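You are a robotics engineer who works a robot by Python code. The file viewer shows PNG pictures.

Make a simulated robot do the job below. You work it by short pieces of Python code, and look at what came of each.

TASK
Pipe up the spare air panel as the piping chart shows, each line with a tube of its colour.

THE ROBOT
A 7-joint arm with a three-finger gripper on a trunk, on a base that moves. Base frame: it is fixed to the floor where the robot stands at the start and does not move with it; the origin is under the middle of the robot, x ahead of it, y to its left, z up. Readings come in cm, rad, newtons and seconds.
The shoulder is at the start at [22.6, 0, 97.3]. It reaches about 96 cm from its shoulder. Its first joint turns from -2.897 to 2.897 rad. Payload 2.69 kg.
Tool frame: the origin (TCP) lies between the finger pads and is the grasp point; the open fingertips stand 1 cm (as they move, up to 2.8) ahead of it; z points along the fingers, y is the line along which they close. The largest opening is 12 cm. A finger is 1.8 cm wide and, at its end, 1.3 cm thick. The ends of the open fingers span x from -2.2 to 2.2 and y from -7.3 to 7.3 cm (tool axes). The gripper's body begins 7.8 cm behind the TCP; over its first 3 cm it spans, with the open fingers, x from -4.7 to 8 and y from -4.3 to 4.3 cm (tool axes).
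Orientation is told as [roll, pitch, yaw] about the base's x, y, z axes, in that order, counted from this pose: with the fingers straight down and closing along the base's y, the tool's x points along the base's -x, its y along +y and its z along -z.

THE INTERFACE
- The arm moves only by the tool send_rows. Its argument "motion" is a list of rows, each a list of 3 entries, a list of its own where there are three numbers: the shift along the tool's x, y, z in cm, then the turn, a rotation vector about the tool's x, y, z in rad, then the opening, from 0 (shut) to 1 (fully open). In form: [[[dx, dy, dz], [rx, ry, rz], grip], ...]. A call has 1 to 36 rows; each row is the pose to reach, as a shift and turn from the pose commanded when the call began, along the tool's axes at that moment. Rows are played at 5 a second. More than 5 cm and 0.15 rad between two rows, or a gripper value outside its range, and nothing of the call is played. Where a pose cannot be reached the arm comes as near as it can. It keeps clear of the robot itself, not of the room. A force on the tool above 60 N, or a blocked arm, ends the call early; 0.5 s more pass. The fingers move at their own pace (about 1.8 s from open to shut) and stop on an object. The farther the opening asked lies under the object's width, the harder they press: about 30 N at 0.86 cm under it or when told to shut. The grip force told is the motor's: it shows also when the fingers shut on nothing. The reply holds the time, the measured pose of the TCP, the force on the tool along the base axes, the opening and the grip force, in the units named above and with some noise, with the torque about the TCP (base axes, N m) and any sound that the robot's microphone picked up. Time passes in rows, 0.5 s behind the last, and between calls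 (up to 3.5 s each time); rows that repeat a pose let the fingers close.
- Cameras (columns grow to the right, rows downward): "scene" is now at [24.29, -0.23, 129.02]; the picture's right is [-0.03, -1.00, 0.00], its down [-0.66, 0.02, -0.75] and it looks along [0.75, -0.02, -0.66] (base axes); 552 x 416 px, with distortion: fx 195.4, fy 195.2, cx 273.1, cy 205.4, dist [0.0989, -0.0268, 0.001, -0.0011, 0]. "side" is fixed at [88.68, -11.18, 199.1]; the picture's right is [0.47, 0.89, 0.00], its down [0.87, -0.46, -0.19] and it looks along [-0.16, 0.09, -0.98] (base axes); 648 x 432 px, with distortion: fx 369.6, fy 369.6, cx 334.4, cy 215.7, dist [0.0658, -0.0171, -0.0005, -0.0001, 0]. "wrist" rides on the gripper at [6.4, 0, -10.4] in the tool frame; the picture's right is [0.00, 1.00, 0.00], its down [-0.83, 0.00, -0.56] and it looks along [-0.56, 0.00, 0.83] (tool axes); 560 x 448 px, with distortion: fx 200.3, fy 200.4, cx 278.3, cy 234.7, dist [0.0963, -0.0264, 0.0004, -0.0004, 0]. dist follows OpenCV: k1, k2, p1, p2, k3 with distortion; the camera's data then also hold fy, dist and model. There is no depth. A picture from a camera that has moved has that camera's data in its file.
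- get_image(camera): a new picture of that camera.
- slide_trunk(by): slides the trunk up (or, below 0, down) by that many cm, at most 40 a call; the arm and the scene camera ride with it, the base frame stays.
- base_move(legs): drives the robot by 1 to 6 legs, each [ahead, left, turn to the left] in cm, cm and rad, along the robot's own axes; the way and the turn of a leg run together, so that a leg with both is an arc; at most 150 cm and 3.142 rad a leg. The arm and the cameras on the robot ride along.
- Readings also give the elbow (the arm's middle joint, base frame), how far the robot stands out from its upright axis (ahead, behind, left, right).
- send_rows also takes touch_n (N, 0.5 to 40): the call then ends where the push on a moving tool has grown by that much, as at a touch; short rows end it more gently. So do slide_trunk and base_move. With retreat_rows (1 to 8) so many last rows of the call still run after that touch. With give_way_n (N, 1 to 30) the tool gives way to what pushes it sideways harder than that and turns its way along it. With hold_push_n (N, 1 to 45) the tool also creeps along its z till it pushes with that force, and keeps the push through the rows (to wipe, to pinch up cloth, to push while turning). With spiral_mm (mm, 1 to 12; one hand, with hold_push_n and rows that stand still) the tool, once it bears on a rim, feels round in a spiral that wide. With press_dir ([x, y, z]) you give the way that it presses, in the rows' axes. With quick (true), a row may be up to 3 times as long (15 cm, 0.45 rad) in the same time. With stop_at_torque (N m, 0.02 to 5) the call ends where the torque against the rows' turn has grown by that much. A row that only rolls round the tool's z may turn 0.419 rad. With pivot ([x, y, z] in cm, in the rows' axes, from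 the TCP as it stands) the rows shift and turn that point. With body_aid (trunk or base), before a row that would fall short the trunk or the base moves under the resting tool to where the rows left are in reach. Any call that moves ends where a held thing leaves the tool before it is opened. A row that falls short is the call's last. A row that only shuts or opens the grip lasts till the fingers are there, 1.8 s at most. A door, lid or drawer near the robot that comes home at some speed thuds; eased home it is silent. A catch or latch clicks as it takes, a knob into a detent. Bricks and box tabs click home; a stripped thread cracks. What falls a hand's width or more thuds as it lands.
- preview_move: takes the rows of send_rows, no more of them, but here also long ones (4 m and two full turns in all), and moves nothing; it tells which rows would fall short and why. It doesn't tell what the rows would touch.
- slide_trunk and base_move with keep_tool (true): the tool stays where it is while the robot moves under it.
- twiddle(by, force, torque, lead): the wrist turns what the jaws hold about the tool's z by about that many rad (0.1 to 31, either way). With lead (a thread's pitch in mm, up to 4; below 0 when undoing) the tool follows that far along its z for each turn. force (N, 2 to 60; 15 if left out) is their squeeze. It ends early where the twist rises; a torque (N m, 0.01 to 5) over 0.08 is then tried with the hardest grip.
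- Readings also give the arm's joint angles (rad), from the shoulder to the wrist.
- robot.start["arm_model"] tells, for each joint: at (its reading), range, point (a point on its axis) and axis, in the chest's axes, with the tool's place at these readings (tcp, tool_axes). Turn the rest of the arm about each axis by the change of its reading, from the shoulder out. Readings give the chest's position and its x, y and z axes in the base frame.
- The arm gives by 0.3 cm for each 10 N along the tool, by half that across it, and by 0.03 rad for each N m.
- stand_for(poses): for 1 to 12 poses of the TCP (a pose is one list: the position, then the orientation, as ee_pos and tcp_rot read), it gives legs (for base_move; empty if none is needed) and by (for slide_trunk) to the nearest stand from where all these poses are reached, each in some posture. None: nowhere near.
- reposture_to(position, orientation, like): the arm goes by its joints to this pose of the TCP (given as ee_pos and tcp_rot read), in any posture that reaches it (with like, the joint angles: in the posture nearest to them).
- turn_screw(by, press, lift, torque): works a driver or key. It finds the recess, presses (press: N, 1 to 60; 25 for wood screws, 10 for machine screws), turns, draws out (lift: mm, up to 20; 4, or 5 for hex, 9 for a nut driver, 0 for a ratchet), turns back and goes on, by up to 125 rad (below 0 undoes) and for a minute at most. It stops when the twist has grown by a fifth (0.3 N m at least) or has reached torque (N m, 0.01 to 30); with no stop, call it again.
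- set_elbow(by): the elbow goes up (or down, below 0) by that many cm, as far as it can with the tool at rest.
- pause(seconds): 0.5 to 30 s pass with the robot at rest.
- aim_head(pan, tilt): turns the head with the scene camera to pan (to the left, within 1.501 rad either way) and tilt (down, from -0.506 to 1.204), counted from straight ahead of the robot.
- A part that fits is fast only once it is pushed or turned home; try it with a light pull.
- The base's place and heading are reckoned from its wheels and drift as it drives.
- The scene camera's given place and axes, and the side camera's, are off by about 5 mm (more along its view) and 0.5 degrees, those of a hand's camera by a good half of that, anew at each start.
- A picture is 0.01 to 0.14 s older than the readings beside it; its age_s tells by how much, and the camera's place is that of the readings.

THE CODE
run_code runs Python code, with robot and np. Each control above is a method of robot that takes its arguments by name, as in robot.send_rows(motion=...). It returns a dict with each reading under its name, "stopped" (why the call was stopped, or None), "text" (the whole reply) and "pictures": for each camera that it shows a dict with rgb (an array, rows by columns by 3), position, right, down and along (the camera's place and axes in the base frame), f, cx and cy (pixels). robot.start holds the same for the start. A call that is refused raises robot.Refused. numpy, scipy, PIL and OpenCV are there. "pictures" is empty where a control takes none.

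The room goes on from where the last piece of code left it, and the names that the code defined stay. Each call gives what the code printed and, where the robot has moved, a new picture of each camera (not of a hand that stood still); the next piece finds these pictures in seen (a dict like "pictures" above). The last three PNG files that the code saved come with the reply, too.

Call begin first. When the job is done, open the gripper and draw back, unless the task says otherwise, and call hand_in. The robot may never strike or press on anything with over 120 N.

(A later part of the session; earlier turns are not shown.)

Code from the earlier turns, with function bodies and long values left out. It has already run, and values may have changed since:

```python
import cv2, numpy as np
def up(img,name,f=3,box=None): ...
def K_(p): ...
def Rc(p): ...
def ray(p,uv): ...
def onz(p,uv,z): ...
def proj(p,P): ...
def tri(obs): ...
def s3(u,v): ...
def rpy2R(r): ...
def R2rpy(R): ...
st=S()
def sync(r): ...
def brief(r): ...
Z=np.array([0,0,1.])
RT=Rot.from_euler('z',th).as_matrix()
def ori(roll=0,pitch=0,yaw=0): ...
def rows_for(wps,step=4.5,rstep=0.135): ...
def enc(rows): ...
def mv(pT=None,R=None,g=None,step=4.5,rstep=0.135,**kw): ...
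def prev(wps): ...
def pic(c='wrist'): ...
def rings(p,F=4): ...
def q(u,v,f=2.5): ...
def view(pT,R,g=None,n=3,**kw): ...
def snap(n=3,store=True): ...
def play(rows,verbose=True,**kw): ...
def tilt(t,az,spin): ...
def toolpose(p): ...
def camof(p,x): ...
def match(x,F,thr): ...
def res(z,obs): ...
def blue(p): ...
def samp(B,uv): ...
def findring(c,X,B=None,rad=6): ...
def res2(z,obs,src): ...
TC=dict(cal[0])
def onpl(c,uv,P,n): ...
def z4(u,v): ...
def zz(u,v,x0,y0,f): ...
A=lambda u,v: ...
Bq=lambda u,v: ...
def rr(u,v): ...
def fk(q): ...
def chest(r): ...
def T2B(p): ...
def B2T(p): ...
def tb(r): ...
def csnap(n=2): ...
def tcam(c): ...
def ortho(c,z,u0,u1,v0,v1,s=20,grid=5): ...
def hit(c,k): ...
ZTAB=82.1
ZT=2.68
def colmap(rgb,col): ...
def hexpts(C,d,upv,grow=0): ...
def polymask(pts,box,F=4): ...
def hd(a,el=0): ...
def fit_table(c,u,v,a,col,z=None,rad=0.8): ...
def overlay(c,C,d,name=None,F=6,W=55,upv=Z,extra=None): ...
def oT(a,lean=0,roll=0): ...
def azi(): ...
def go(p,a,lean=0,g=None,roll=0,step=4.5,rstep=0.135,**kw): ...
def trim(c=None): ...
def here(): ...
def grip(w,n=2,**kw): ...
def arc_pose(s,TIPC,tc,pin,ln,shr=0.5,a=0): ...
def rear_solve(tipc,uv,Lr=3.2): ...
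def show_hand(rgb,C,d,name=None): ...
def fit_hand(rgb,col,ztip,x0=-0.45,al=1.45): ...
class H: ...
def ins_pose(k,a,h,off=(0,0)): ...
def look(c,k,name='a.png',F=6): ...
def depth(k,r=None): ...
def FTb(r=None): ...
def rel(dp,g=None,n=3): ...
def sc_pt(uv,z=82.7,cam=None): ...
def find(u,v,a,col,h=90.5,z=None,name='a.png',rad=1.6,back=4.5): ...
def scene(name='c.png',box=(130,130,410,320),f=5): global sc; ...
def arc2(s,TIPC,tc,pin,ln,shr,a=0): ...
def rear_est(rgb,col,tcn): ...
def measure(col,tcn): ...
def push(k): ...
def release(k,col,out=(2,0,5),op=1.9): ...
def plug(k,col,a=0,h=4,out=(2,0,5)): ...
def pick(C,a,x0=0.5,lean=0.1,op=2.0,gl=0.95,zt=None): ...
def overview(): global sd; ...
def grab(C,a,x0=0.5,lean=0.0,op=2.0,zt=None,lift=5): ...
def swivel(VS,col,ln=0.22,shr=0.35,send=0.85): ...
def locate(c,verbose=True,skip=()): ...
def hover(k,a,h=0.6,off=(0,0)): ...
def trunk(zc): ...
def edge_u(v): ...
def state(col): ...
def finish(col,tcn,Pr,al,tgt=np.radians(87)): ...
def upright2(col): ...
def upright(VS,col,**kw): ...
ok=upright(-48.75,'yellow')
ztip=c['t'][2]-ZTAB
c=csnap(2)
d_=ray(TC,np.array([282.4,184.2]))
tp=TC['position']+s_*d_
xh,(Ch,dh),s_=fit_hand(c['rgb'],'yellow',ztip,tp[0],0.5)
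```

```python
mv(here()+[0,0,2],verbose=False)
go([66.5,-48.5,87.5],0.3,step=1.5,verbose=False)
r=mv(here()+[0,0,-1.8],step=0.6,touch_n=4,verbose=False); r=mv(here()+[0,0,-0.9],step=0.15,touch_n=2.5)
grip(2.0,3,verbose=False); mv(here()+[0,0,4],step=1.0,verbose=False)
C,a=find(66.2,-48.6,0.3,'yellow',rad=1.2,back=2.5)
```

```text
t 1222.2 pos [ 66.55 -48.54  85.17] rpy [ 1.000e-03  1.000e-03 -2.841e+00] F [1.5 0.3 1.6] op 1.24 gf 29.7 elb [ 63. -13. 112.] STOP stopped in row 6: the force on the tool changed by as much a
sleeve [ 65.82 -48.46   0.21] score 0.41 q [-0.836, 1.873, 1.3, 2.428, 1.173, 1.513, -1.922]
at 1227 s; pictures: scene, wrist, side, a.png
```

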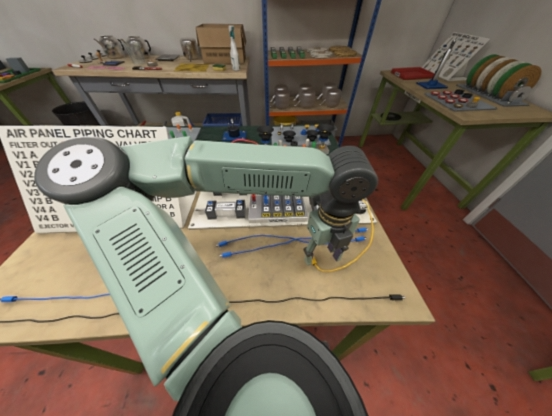

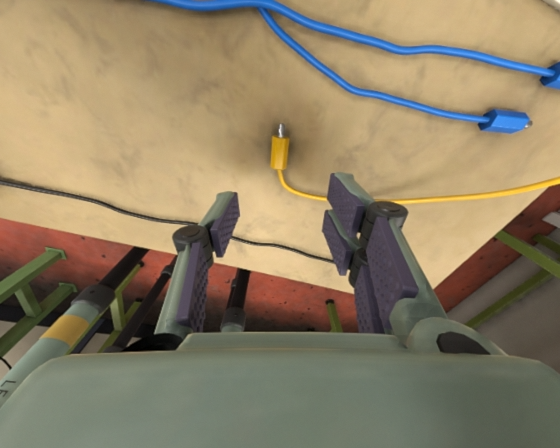

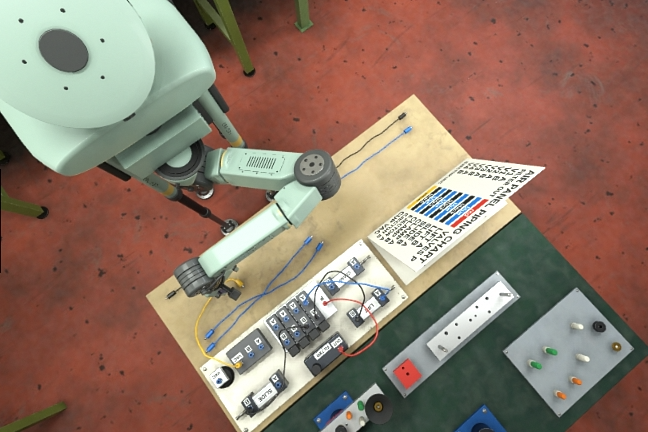

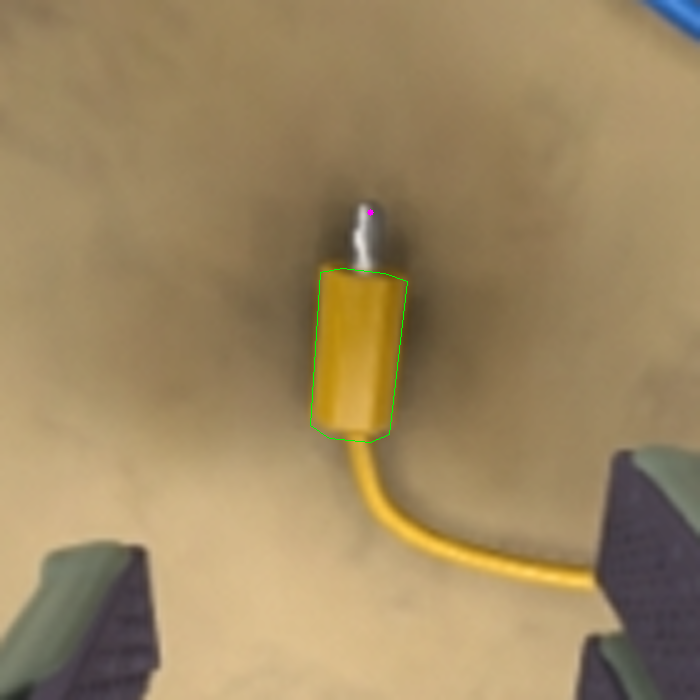

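```python
ok=grab(C,0.24,x0=0.55,op=1.9,lift=4); print(ok)
go([73,-48.85,89],0,step=2,verbose=False)
c=csnap(2); up(c['rgb'],'c.png',8,(230,140,340,270))
```

```text
table touch 0.02
in hand [ 0.64 -0.09  2.18] open 1.4 gf 29.9
open 1.4
True
at 1239 s; pictures: scene, wrist, side, b.png, c.png
```

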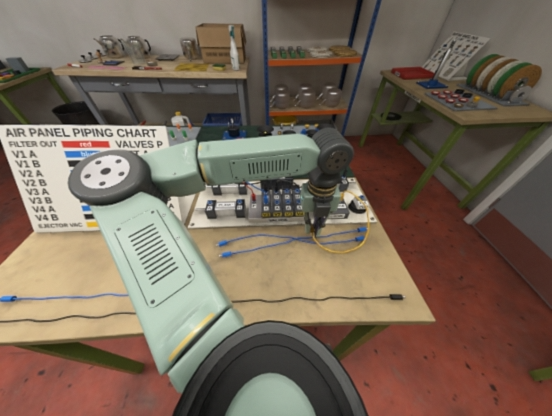

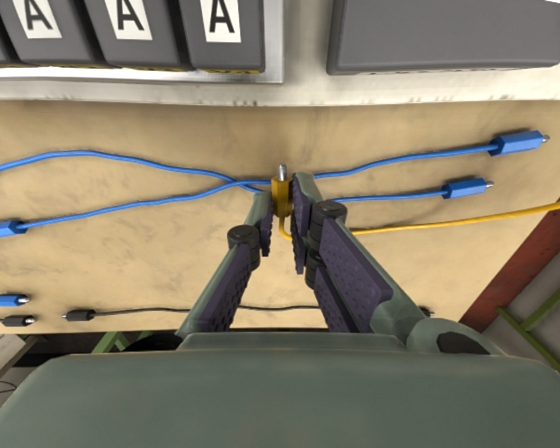

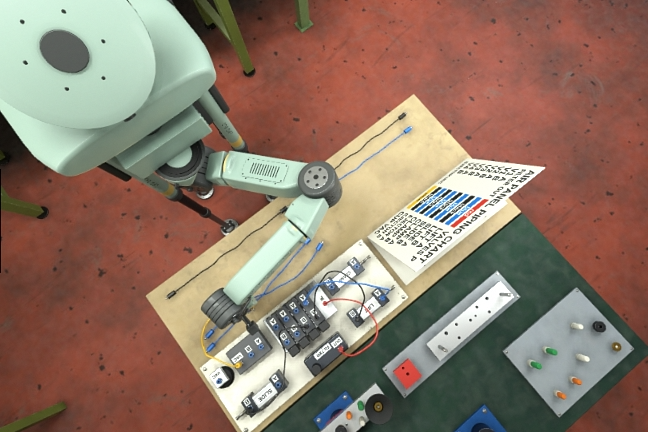

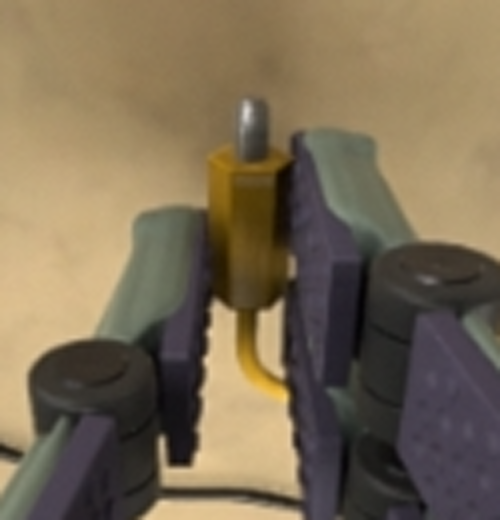

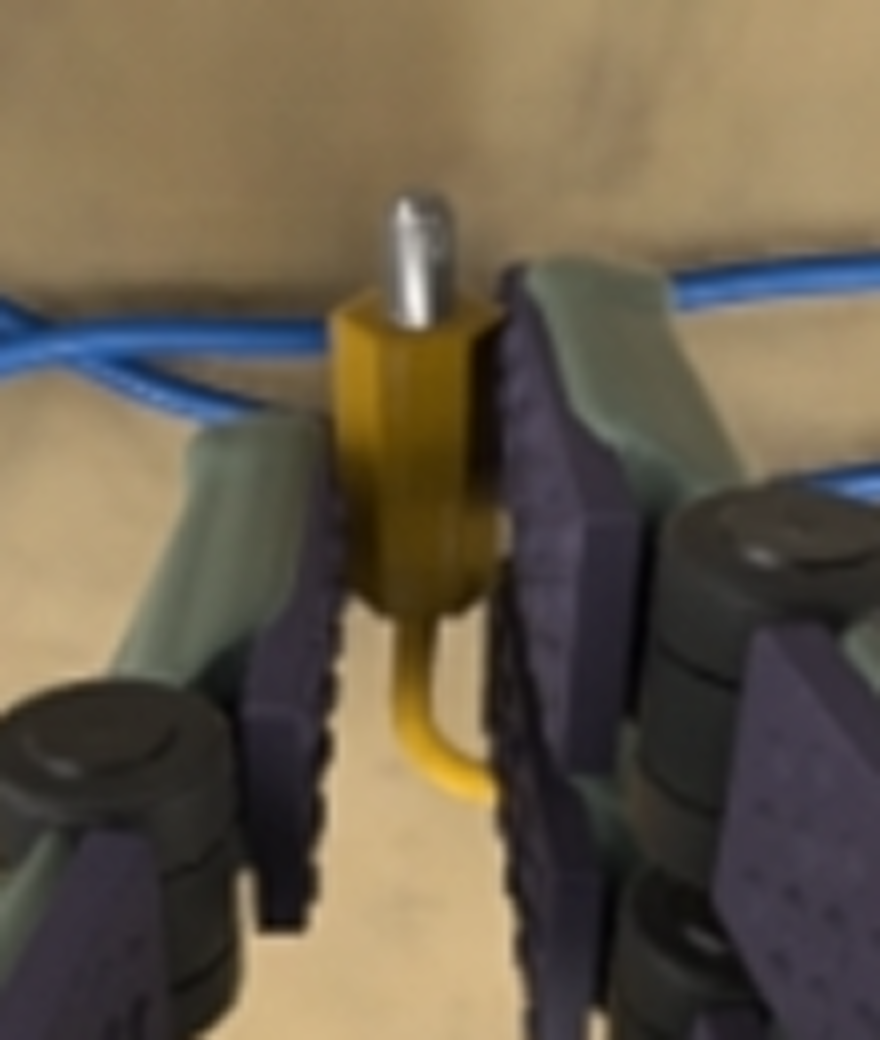

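```python
def swivel(VS,col,ln=0.22,shr=0.35,send=0.85):
    tc=H.C0+1.98*H.d0; tc[1]=0; pin=H.C0-(H.C0[0]-0.0)*H.d0; pin[1]=0
    if H.C0[0]<0.38: print('!!! too far back in the hand'); return False
    R=oT(0,-ln); p=np.array([edge_u(VS)-0.22,VS,0])-R@tc
    p[2]=ZTAB+max(2.2*np.sin(ln)+ZT*np.cos(ln),-(R@tc)[2]+0.22)
    if st.r['opening']<1.1: print('!!! empty'); return False
    go(p+[-0.6,0,1.6],0,-ln,step=1.2,verbose=False); robot.pause(seconds=0.6); c=trim(csnap(2)); ims=[c['rgb'][160:250,255:310]]
    r=go(p+[-0.6,0,-0.3],0,-ln,step=0.15,touch_n=3,verbose=False); dz=here()[2]-p[2]; print('floor',round(dz,2),end=' ')
    if dz>0.3 or not r['stopped']: print('!!! floor odd'); return False
    mv(here()+[0,0,0.1],verbose=False)
    r=mv(here()+[1.1,0,0],step=0.1,touch_n=3,verbose=False); du=here()[0]-p[0]; print('wall',round(du,2),end=' ')
    if abs(du)>0.35: print('!!! wall odd'); return False
    r=grip(0.95,3,verbose=False); print('gf',r['grasp_force'],end=' ')
    c=trim(csnap(2)); TIPC=c['t']+c['R']@tc; TIPC[2]=ZTAB+0.25; TIPC[0]=0.5*(TIPC[0]+edge_u(VS)-0.22); H.TIPC=TIPC
    for s0,s1 in[(0,.35),(.35,.65),(.65,send)]:
        r=play([arc2(s,TIPC,tc,pin,ln,shr) for s in np.linspace(s0,s1,8)[1:]],verbose=False)
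        print(' F',np.round(FTb(),1),r['opening'],end=''); ims.append(pic()['rgb'][160:250,255:310])
        if r['opening']<1.05 or r['stopped'] or not st.ok or np.linalg.norm(FTb())>17: print('!!! lost or stuck'); up(np.hstack(ims),'b.png',6); return False
    for i in range(5):
        F,h,s_=rel([0,0,-0.1])
        if F[2]>3: break
    H.ims=ims
    return True
ok=upright(-48.85,'yellow'); print(ok)
```

```text
floor -0.09 wall -0.13 gf 9.8  F [-9.  -1.4  1.8] 1.36 F [-2.6  0.5  0.1] 1.24 F [-2.4  0.  -0.2] 1.24
tip [ 0.55 -0.03  4.35] rear [ 0.9  -0.    1.17] al 96 g 3.4 F [-1.1  0.7  3.9] 1.24
tip [ 0.63 -0.03  4.12] rear [ 0.66 -0.    0.92] al 91 g 3.0 F [-3.4  0.3  8.1] 1.24
ztip 4.24 x 0.49 wall x 0.63 al 93.9 [1.3 2. ] open 1.24
tip [0.55 0.   4.29] al 92.2 agree True
True
at 1271 s; pictures: scene, wrist, side, b.png, a.png
```

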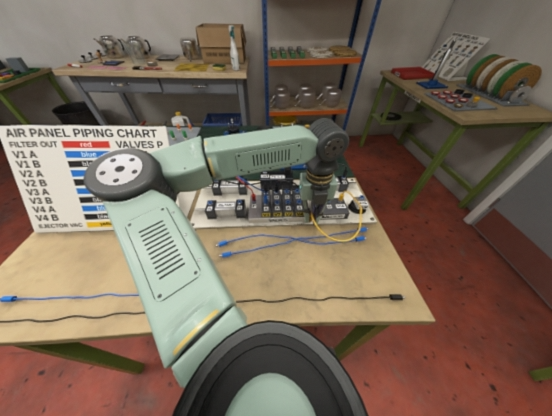

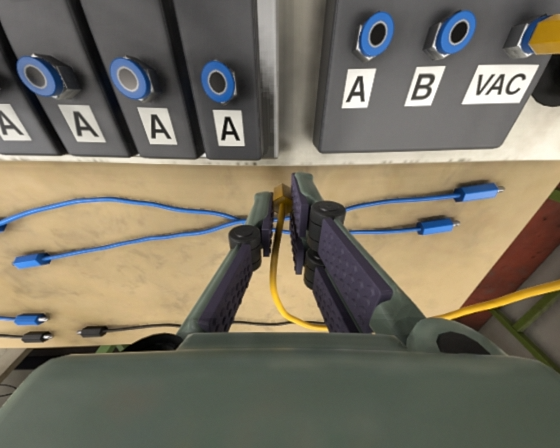

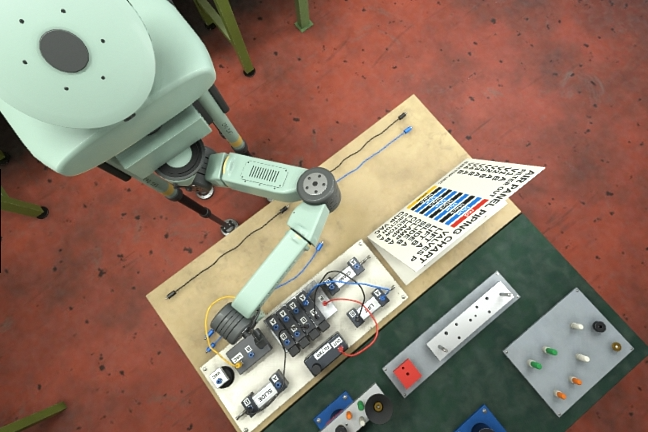

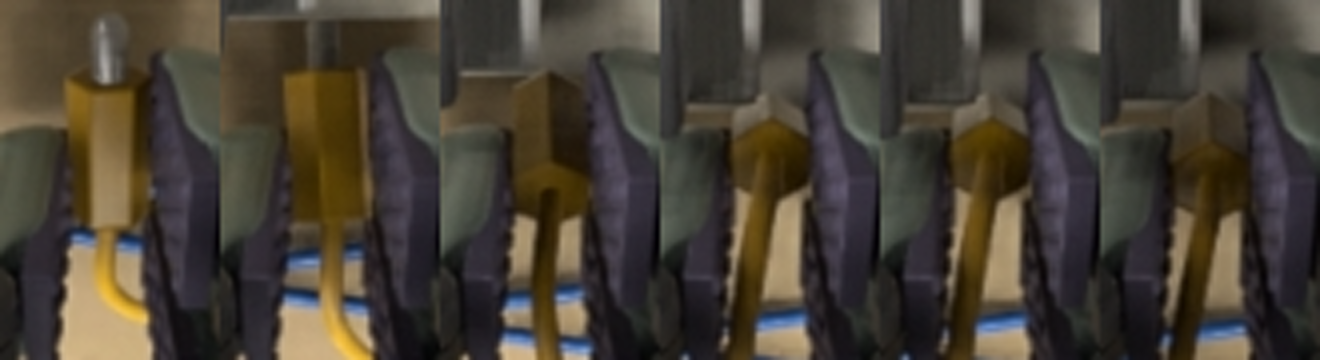

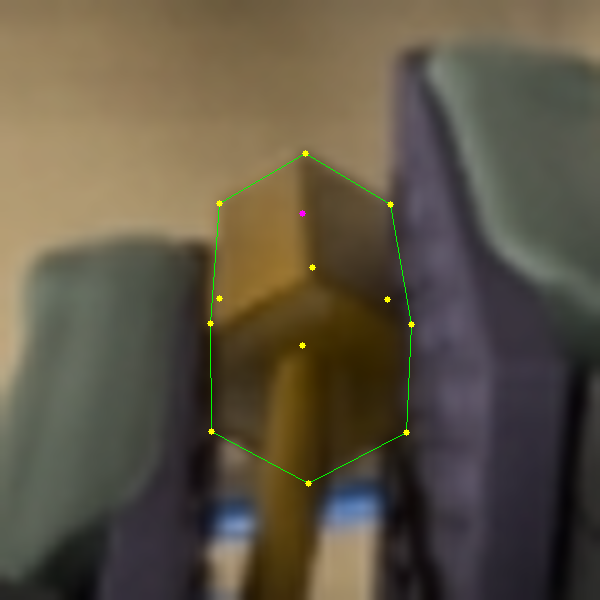

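```python
r=go([75,-49,96],0,step=2.5,touch_n=5,verbose=False)
r=go([76,-53,108],0,step=2.5,touch_n=5,verbose=False)
r=go([78,-68,108],0,step=2.5,touch_n=5)
overview()
```

```text
t 1286.1 pos [ 77.85 -67.94 107.91] rpy [-2.000e-03  0.000e+00 -3.141e+00] F [-0.5 -0.5  0.3] op 1.24 gf 30.1 elb [ 69. -35. 120.]
at 1286 s; pictures: scene, wrist, side, a.png, c.png
```

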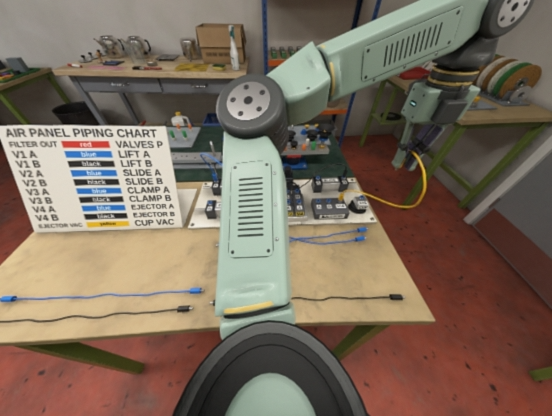

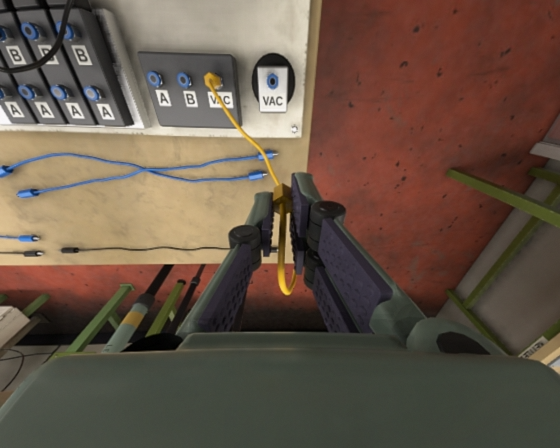

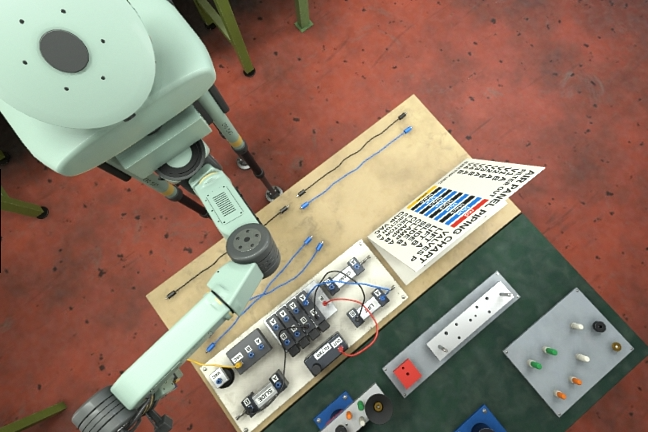

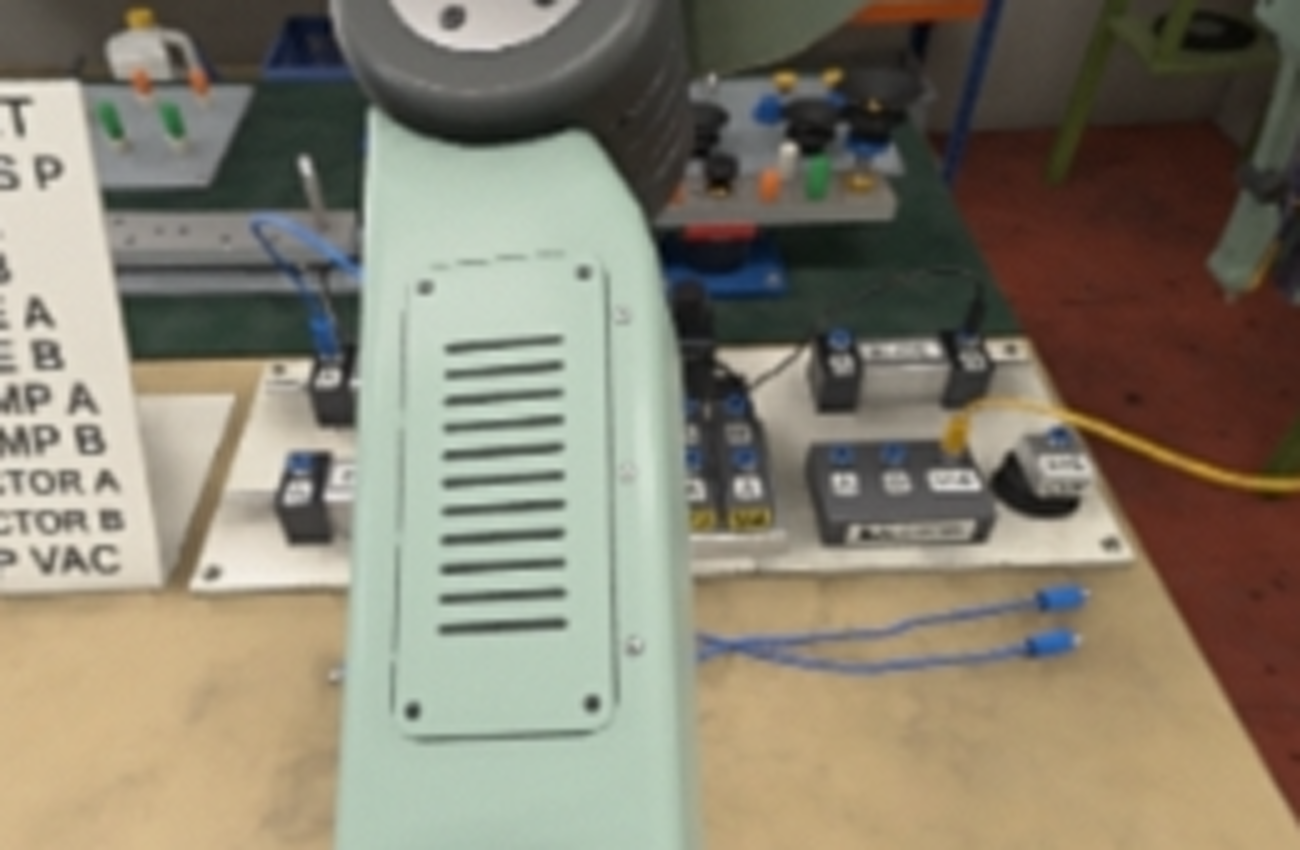

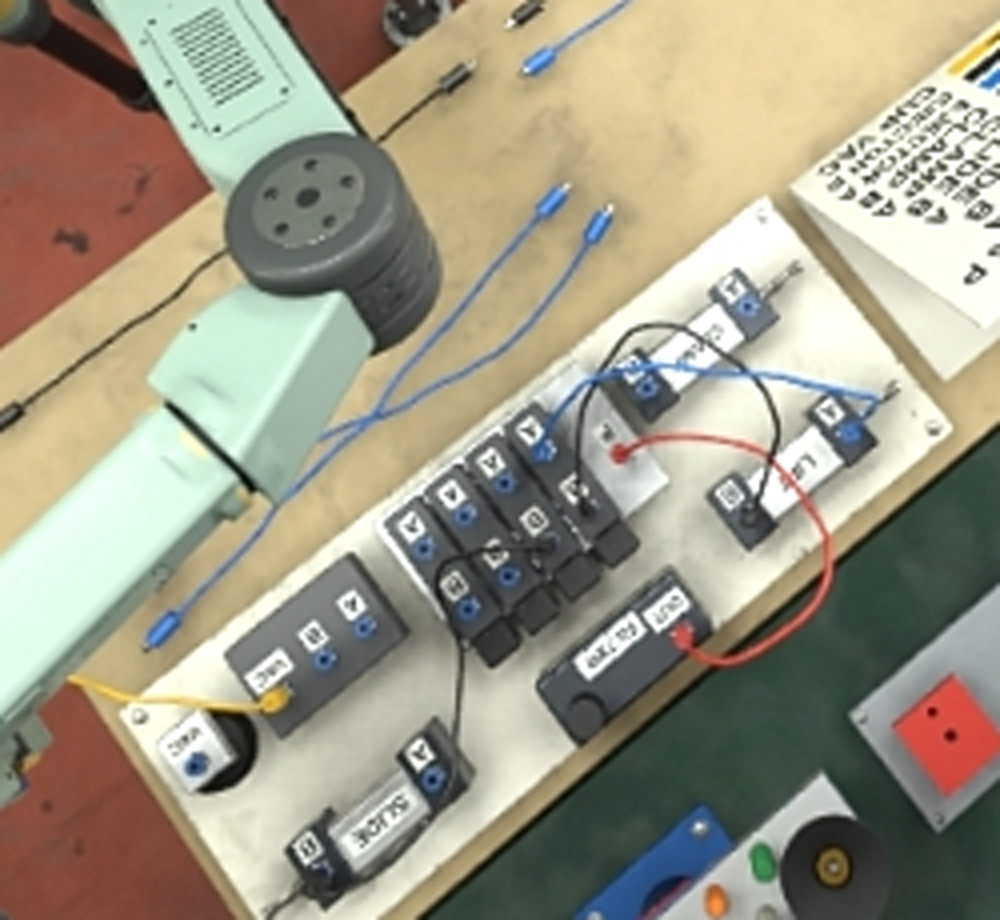

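```python
r=go([84.7,-67,102],0,step=2,touch_n=5)
ok=plug('CUP','yellow',0,h=3,out=(3,0,7)); print(ok)
overview()
```

```text
t 1290.2 pos [ 84.61 -67.09 101.81] rpy [ 0.000e+00 -1.000e-03 -3.141e+00] F [-0.2 -0.8 -0.4] op 1.24 gf 29.7 elb [ 70. -35. 117.] 
t 1293.1 pos [ 84.35 -66.93  95.71] rpy [-1.000e-03  3.600e-02  3.141e+00] F [ 0.4 -0.2 -0.9] op 1.24 gf 30.2 elb [ 71. -33. 114.] 
rings ['EB', 'EA'] corr [ 0.11  0.01 -0.01] res 0.1
rings ['EB', 'EA'] corr [ 0.03 -0.1  -0.03] res 0.1
tip-ring [ 0.1  -0.06  0.63]
first touch [ 0.03 -0.14 -0.09] [-0.2 -1.9 -0.4] True
   [ 2.  -3.2  1.3] [ 0.03 -0.13 -0.1 ]  
   [ 0.5 -1.3  3.8] [-0.02 -0.   -0.25]  
   [ 1.  -0.2  5. ] [-0.06 -0.02 -0.38]  
   [ 0.  -0.1  7.4] [-0.03 -0.   -0.46]  
   [0.4 0.4 9.2] [-0.2  -0.02 -0.43]  
   [ 0.9  0.2 11.2] [-0.2  -0.03 -0.48]  
   [ 0.9 -1.9  9. ] [-0.05 -0.   -0.82]  
   [ 0.6 -0.6  9.4] [-0.04 -0.05 -0.9 ] ['heard: snap'] 
   [ 0.7 -0.3 13.4] [-0.02 -0.05 -0.9 ]  
   [ 1.1  0.3 15.5] [-0.02 -0.05 -0.9 ]  
   [ 1.2  0.8 20.1] [-0.02 -0.05 -0.9 ]  
pull [-1.4 -0.2 -5. ] [-0.04 -0.04 -0.9 ] []
t 1319.5 pos [ 87.38 -66.98 101.28] rpy [-0.004  0.035 -3.141] F [ 0.5  0.9 -0.8] op 1.92 gf 0.0 elb [ 70. -36. 117.] 
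True
at 1319 s; pictures: scene, wrist, side, a.png, c.png
```

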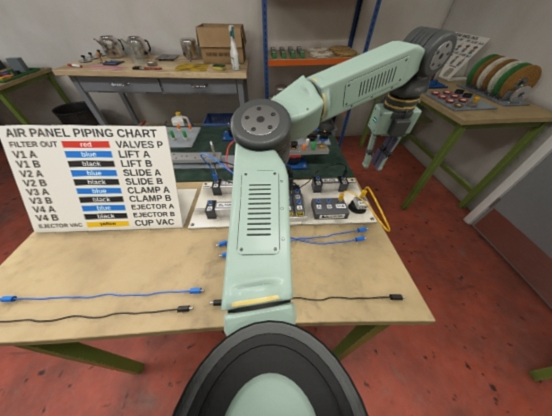

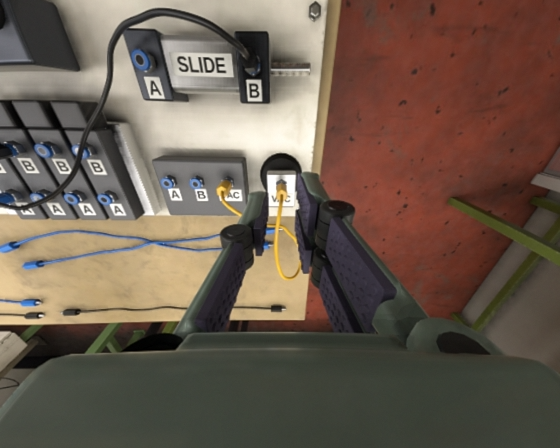

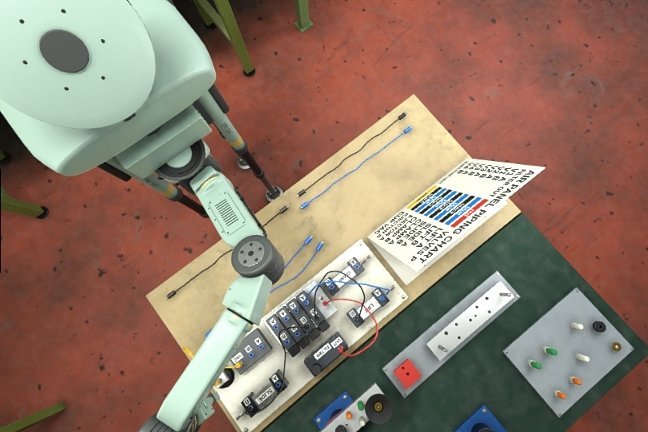

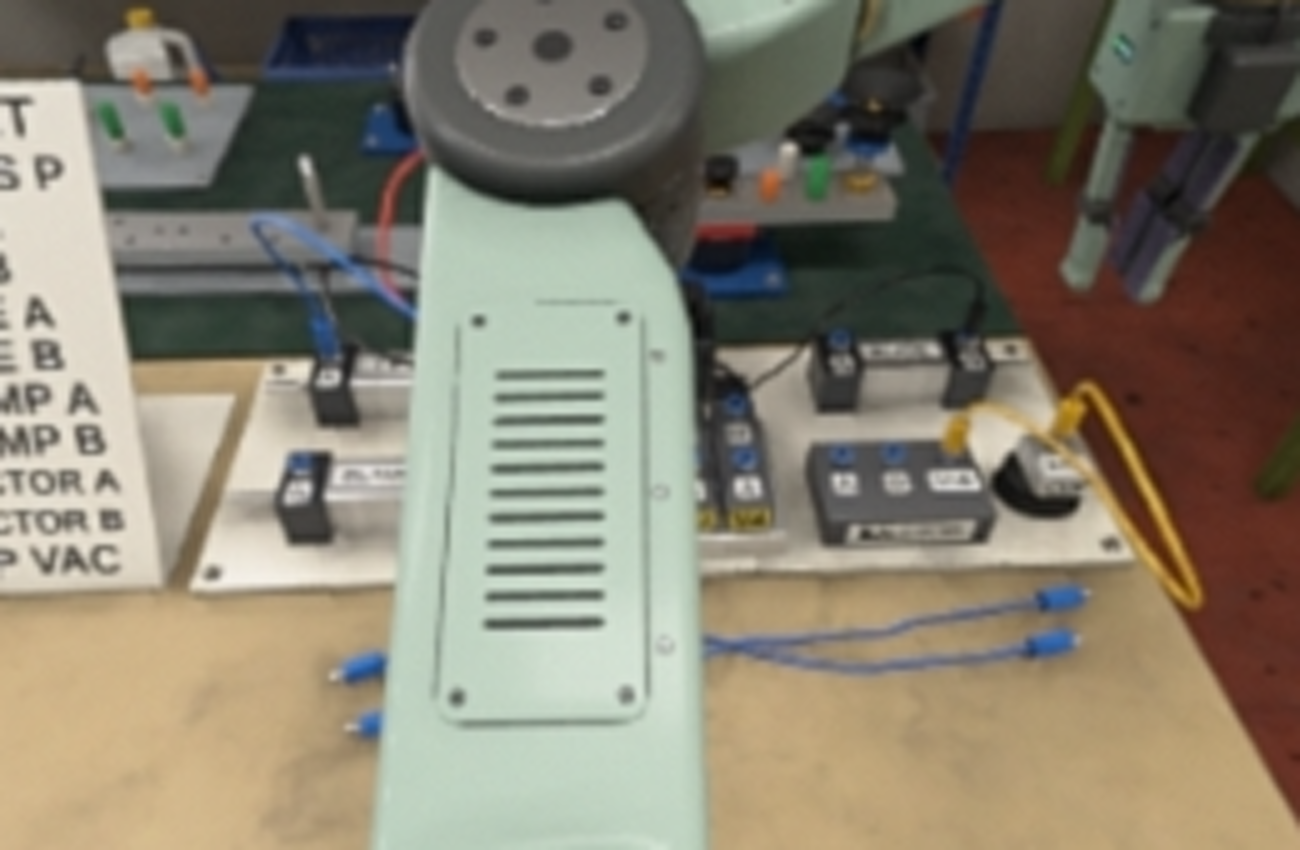

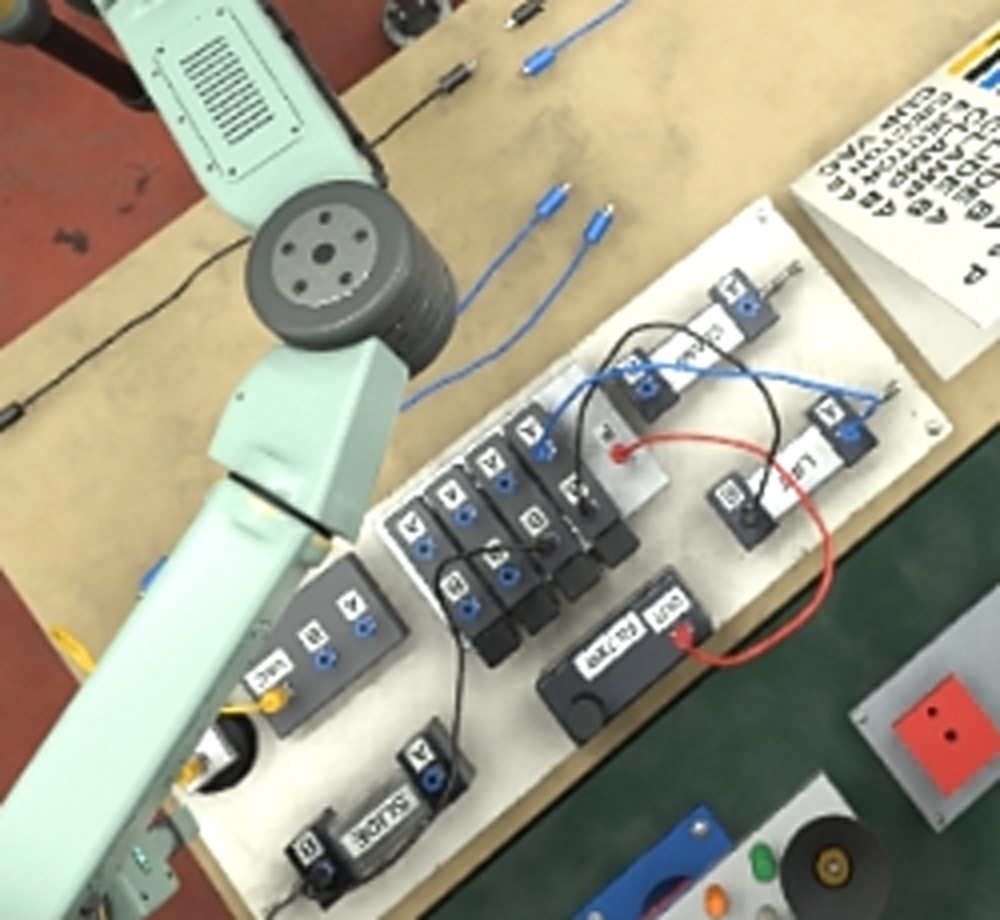

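```python
r=go([86,-64,108],0,step=2.5,touch_n=5,verbose=False)
go([72,-45,108],0,verbose=False); go([66,-20,100],-1.57,verbose=False)
trunk(92)
C,a=find(59,-17.6,-1.57,'blue')
```

```text
t 1329.1 pos [ 65.71 -20.05  99.93] rpy [-0.002  0.     1.576] F [-0.6 -0.1  0. ] op 1.92 gf 0.1 elb [ 36.  -3. 111.] 
sleeve [ 58.82 -17.62  -1.59] score 0.81 q [-2.009, 1.803, 1.101, 2.267, 1.084, 1.758, 1.215]
at 1333 s; pictures: scene, wrist, side, a.png
```

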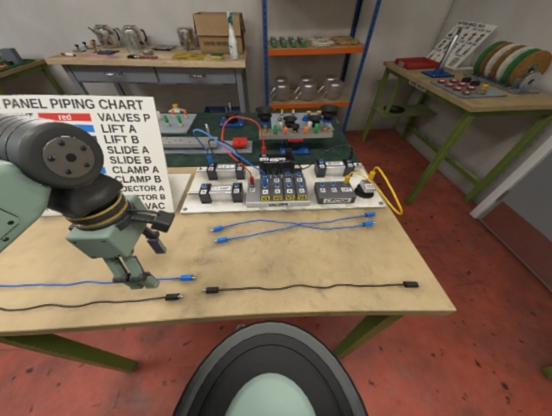

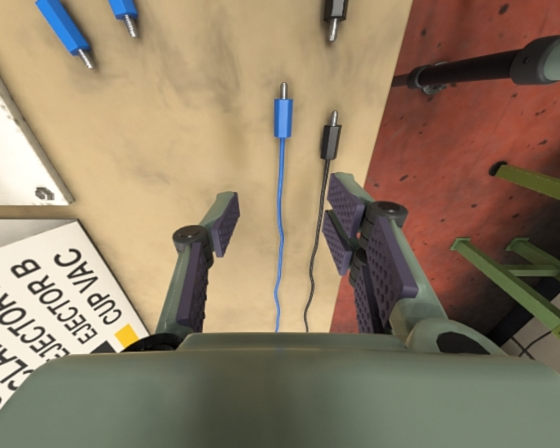

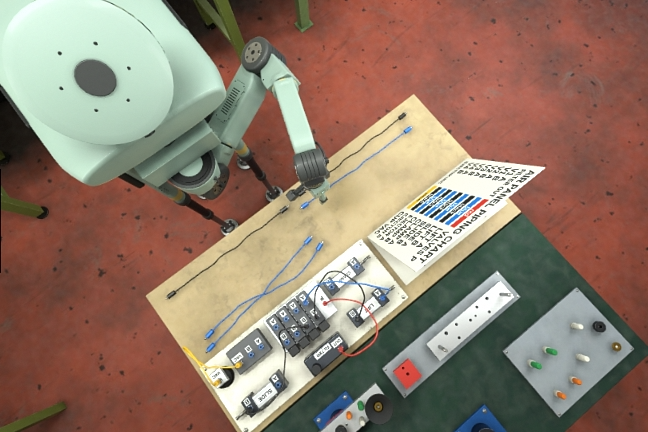

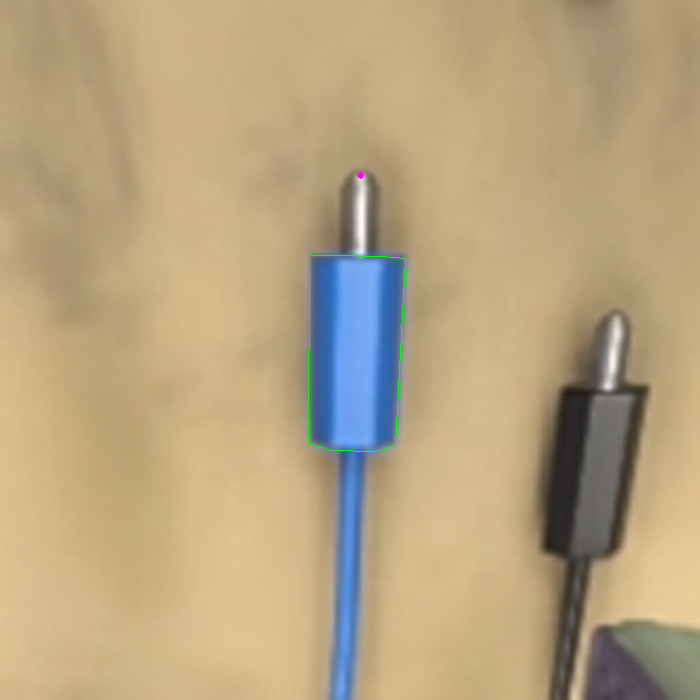

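```python
ok=grab(C,a,x0=0.52); print(ok)
if ok:
    go([63,-24,90],-1.4,step=3,verbose=False); trunk(102.7)
    go([64,-47,90],-1.2,step=3,verbose=False); go([67,-50,90],-0.5,step=3,verbose=False); go([73,-48.85,89],0,step=2.5)
    c=csnap(1); up(c['rgb'],'c.png',8,(230,140,340,270))
```

```text
table touch -0.07
in hand [0.64 0.05 2.1 ] open 1.41 gf 30.1
open 1.41
True
t 1345.5 pos [ 62.95 -23.9   90.2 ] rpy [1.000e-03 2.000e-03 1.736e+00] F [-0.2  0.6 -0.6] op 1.41 gf 30.0 elb [ 34.  -2. 113.] 
t 1351.6 pos [ 72.81 -48.86  88.9 ] rpy [ 0.006  0.004 -3.138] F [-0.2  0.4 -0.4] op 1.41 gf 29.9 elb [ 63. -14. 114.]
at 1352 s; pictures: scene, wrist, side, b.png, c.png
```

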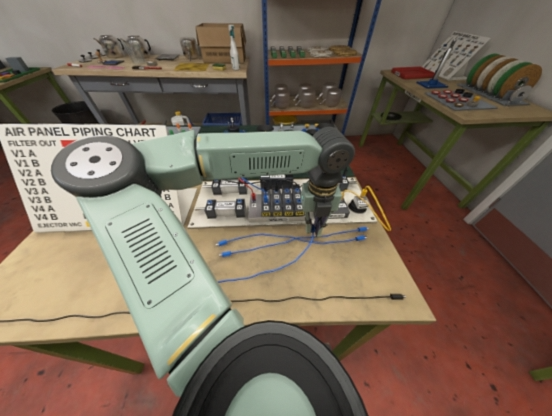

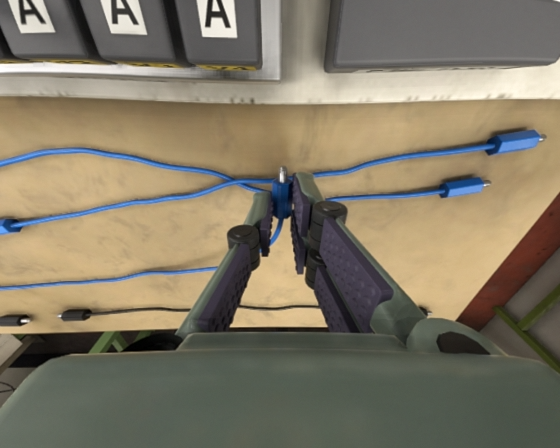

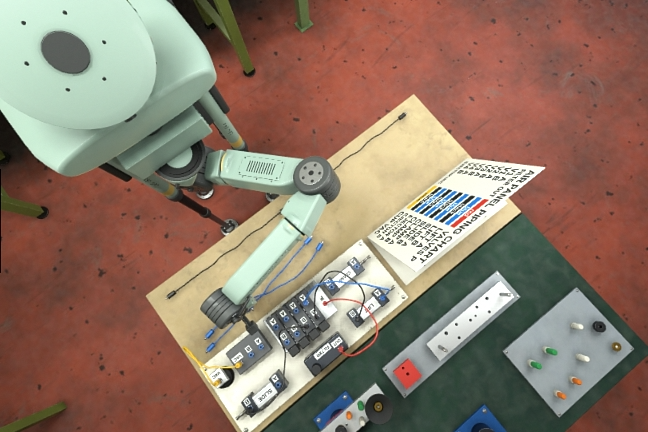

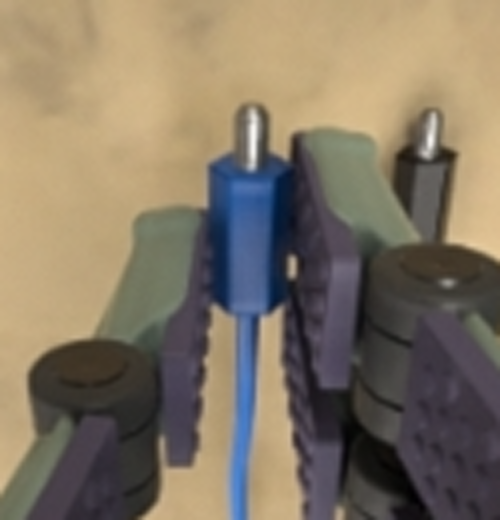

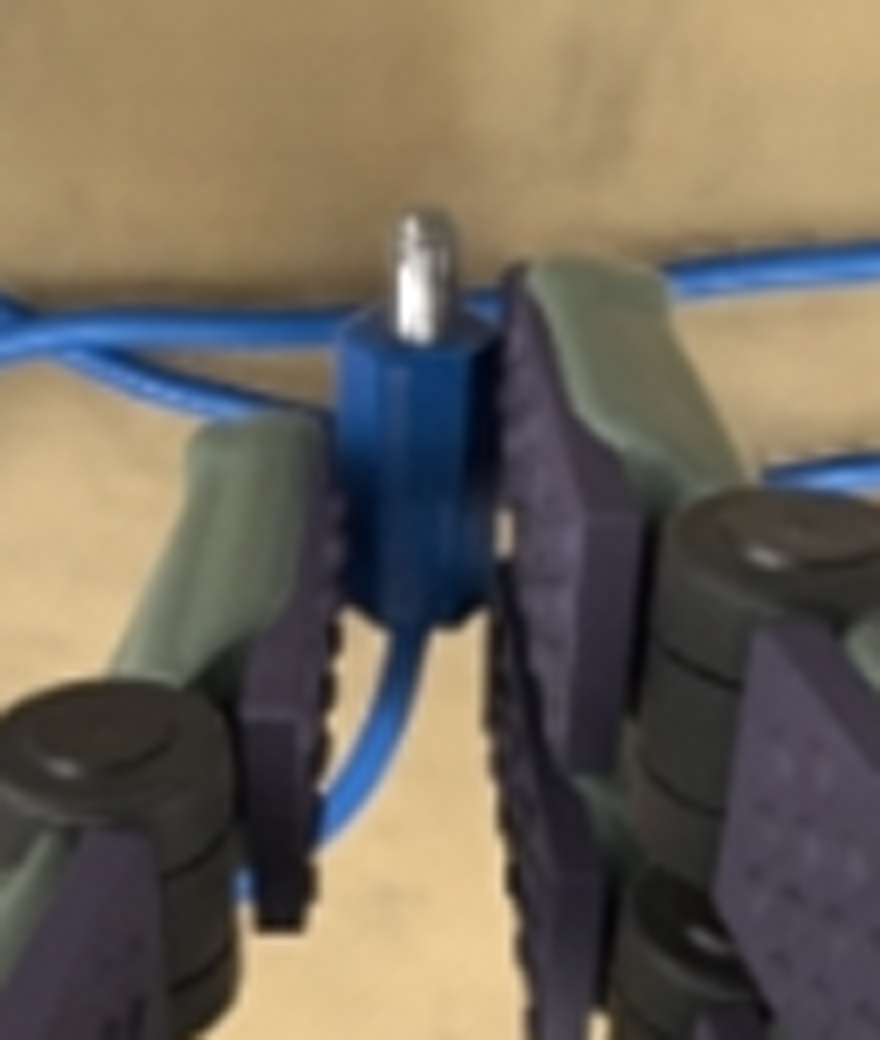

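```python
ok=upright(-48.85,'blue'); print(ok)
if ok:
    go([77,-50,96],0,step=2,touch_n=5,verbose=False)
    ok=plug('EA','blue',0,h=3.5,out=(2,0,7)); print(ok)
    scene('c.png',(190,150,410,320),5)
```

```text
floor 0.08 wall -0.08 gf 7.9  F [-6.8 -1.1 -1.6] 1.24 F [ 0.3 -0.4  0.2] 1.24 F [-2.1 -5.2 -0.1] 1.24
tip [ 0.47 -0.03  4.1 ] rear [-0.14 -0.    0.96] al 79 g 3.4 F [-3.5 -3.6  3.5] 1.24
tip [ 0.28 -0.04  3.77] rear [ 0.02 -0.    0.58] al 85 g 5.3 F [-5.2 -2.7  6.5] 1.24
ztip 4.05 x 1.11 wall x 0.28 al 60.3 [2.7 3.9] open 1.24
tip [0.76 0.   4.02] al 72.8 agree False
False
at 1385 s; pictures: scene, wrist, side, b.png, a.png
```

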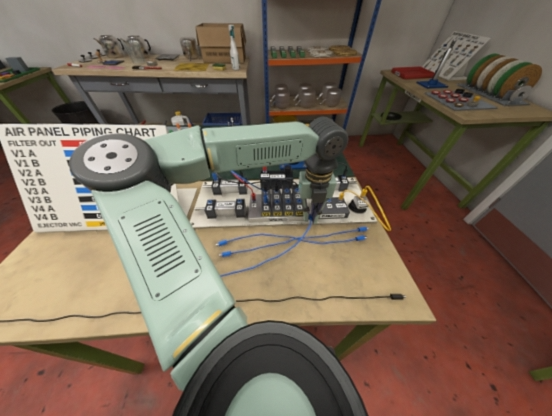

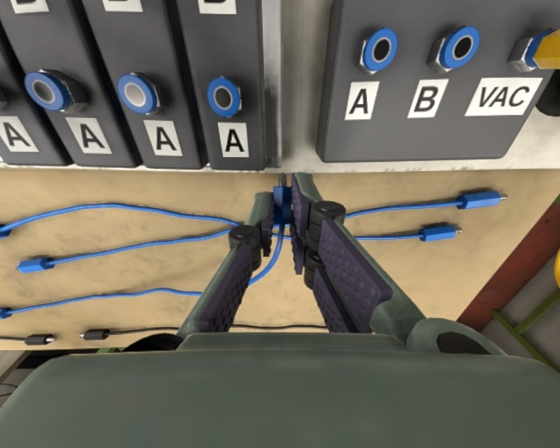

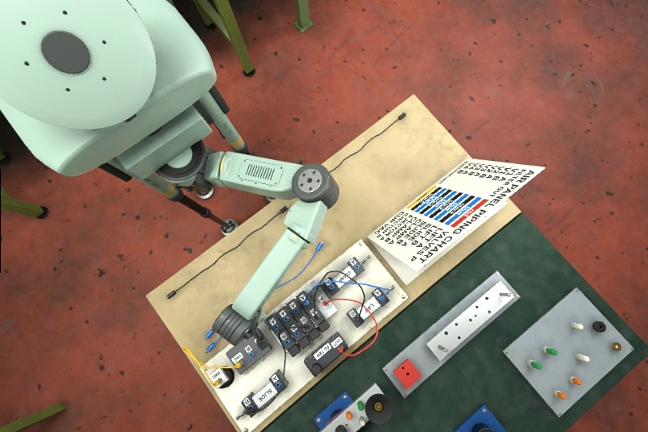

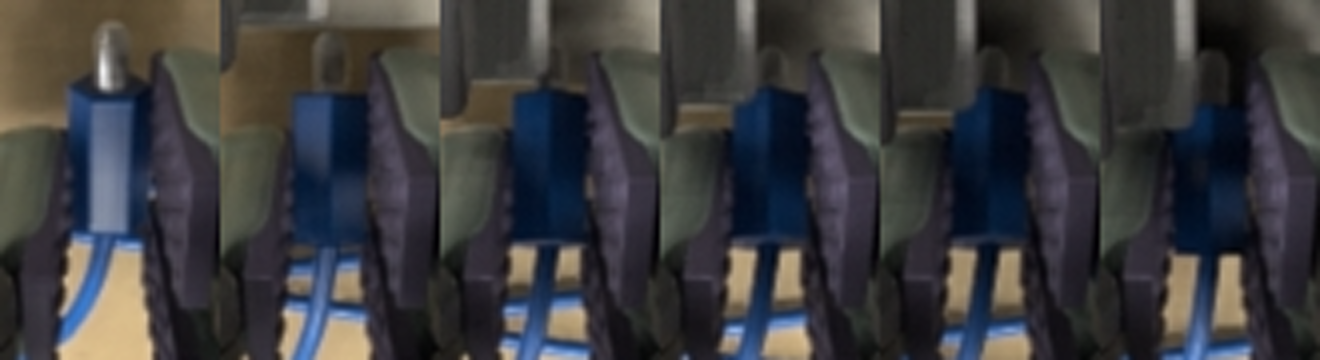

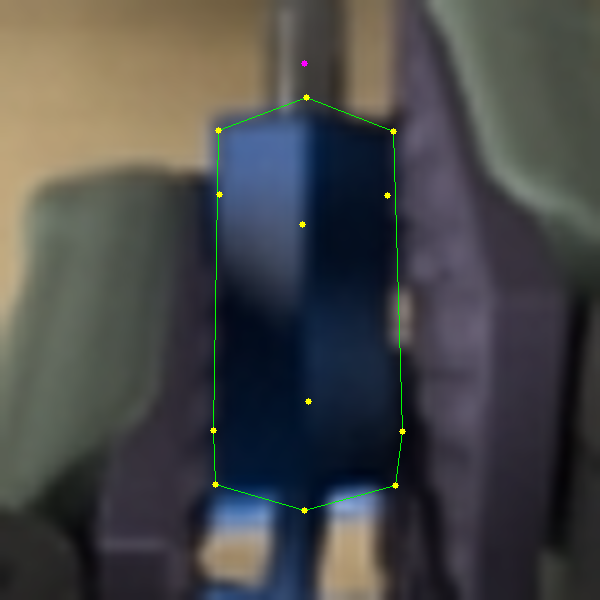

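```python
def putdown(u,v,a):
    mv(np.r_[here()[:2],max(here()[2],89.5)],step=1.5,verbose=False)
    go([u,v,89.5],a,step=2,verbose=False); go([u,v,87],a,step=1,touch_n=4,verbose=False)
    r=mv(here()+[0,0,-2.4],step=0.2,touch_n=2.5,verbose=False); print('down at',np.round(here(),2))
    grip(2.0,3,verbose=False); mv(here()+[0,0,4],step=1.0,verbose=False)
def arc2(s,TIPC,tc,pin,ln,shr,a=0):
    L0=np.linalg.norm(tc-pin); a0=np.arctan2(tc[2]-pin[2],tc[0]-pin[0])
    al=a0+(np.pi/2-a0)*s; l=ln*max(0,1-s); L=L0-0.08-shr*min(1,s); th_=al+l
    R=oT(a,-l); P=TIPC+L*(-np.cos(th_)*hd(a)+np.sin(th_)*Z)
    P=P+hd(a)*np.interp(s,[0,0.1,0.35,0.65,0.85],[0.05,0.2,0.22,0.1,0.0])-Z*np.interp(s,[0,0.2,0.5,0.85],[0,0.05,0.12,0.0])
    return T2B(P-R@pin),RT@R,st.g
mv(here()+[-2,0,1],step=1,verbose=False)
putdown(67,-48,-0.5)
C,a=find(66.7,-47.9,-0.5,'blue',rad=1.2,back=2.5)
```

```text
down at [ 66.91 -48.02  85.11]
sleeve [ 67.1  -48.53  -0.28] score 0.84 q [-0.923, 1.848, 1.283, 2.433, 1.182, 1.541, -1.04]
at 1397 s; pictures: scene, wrist, side, a.png
```

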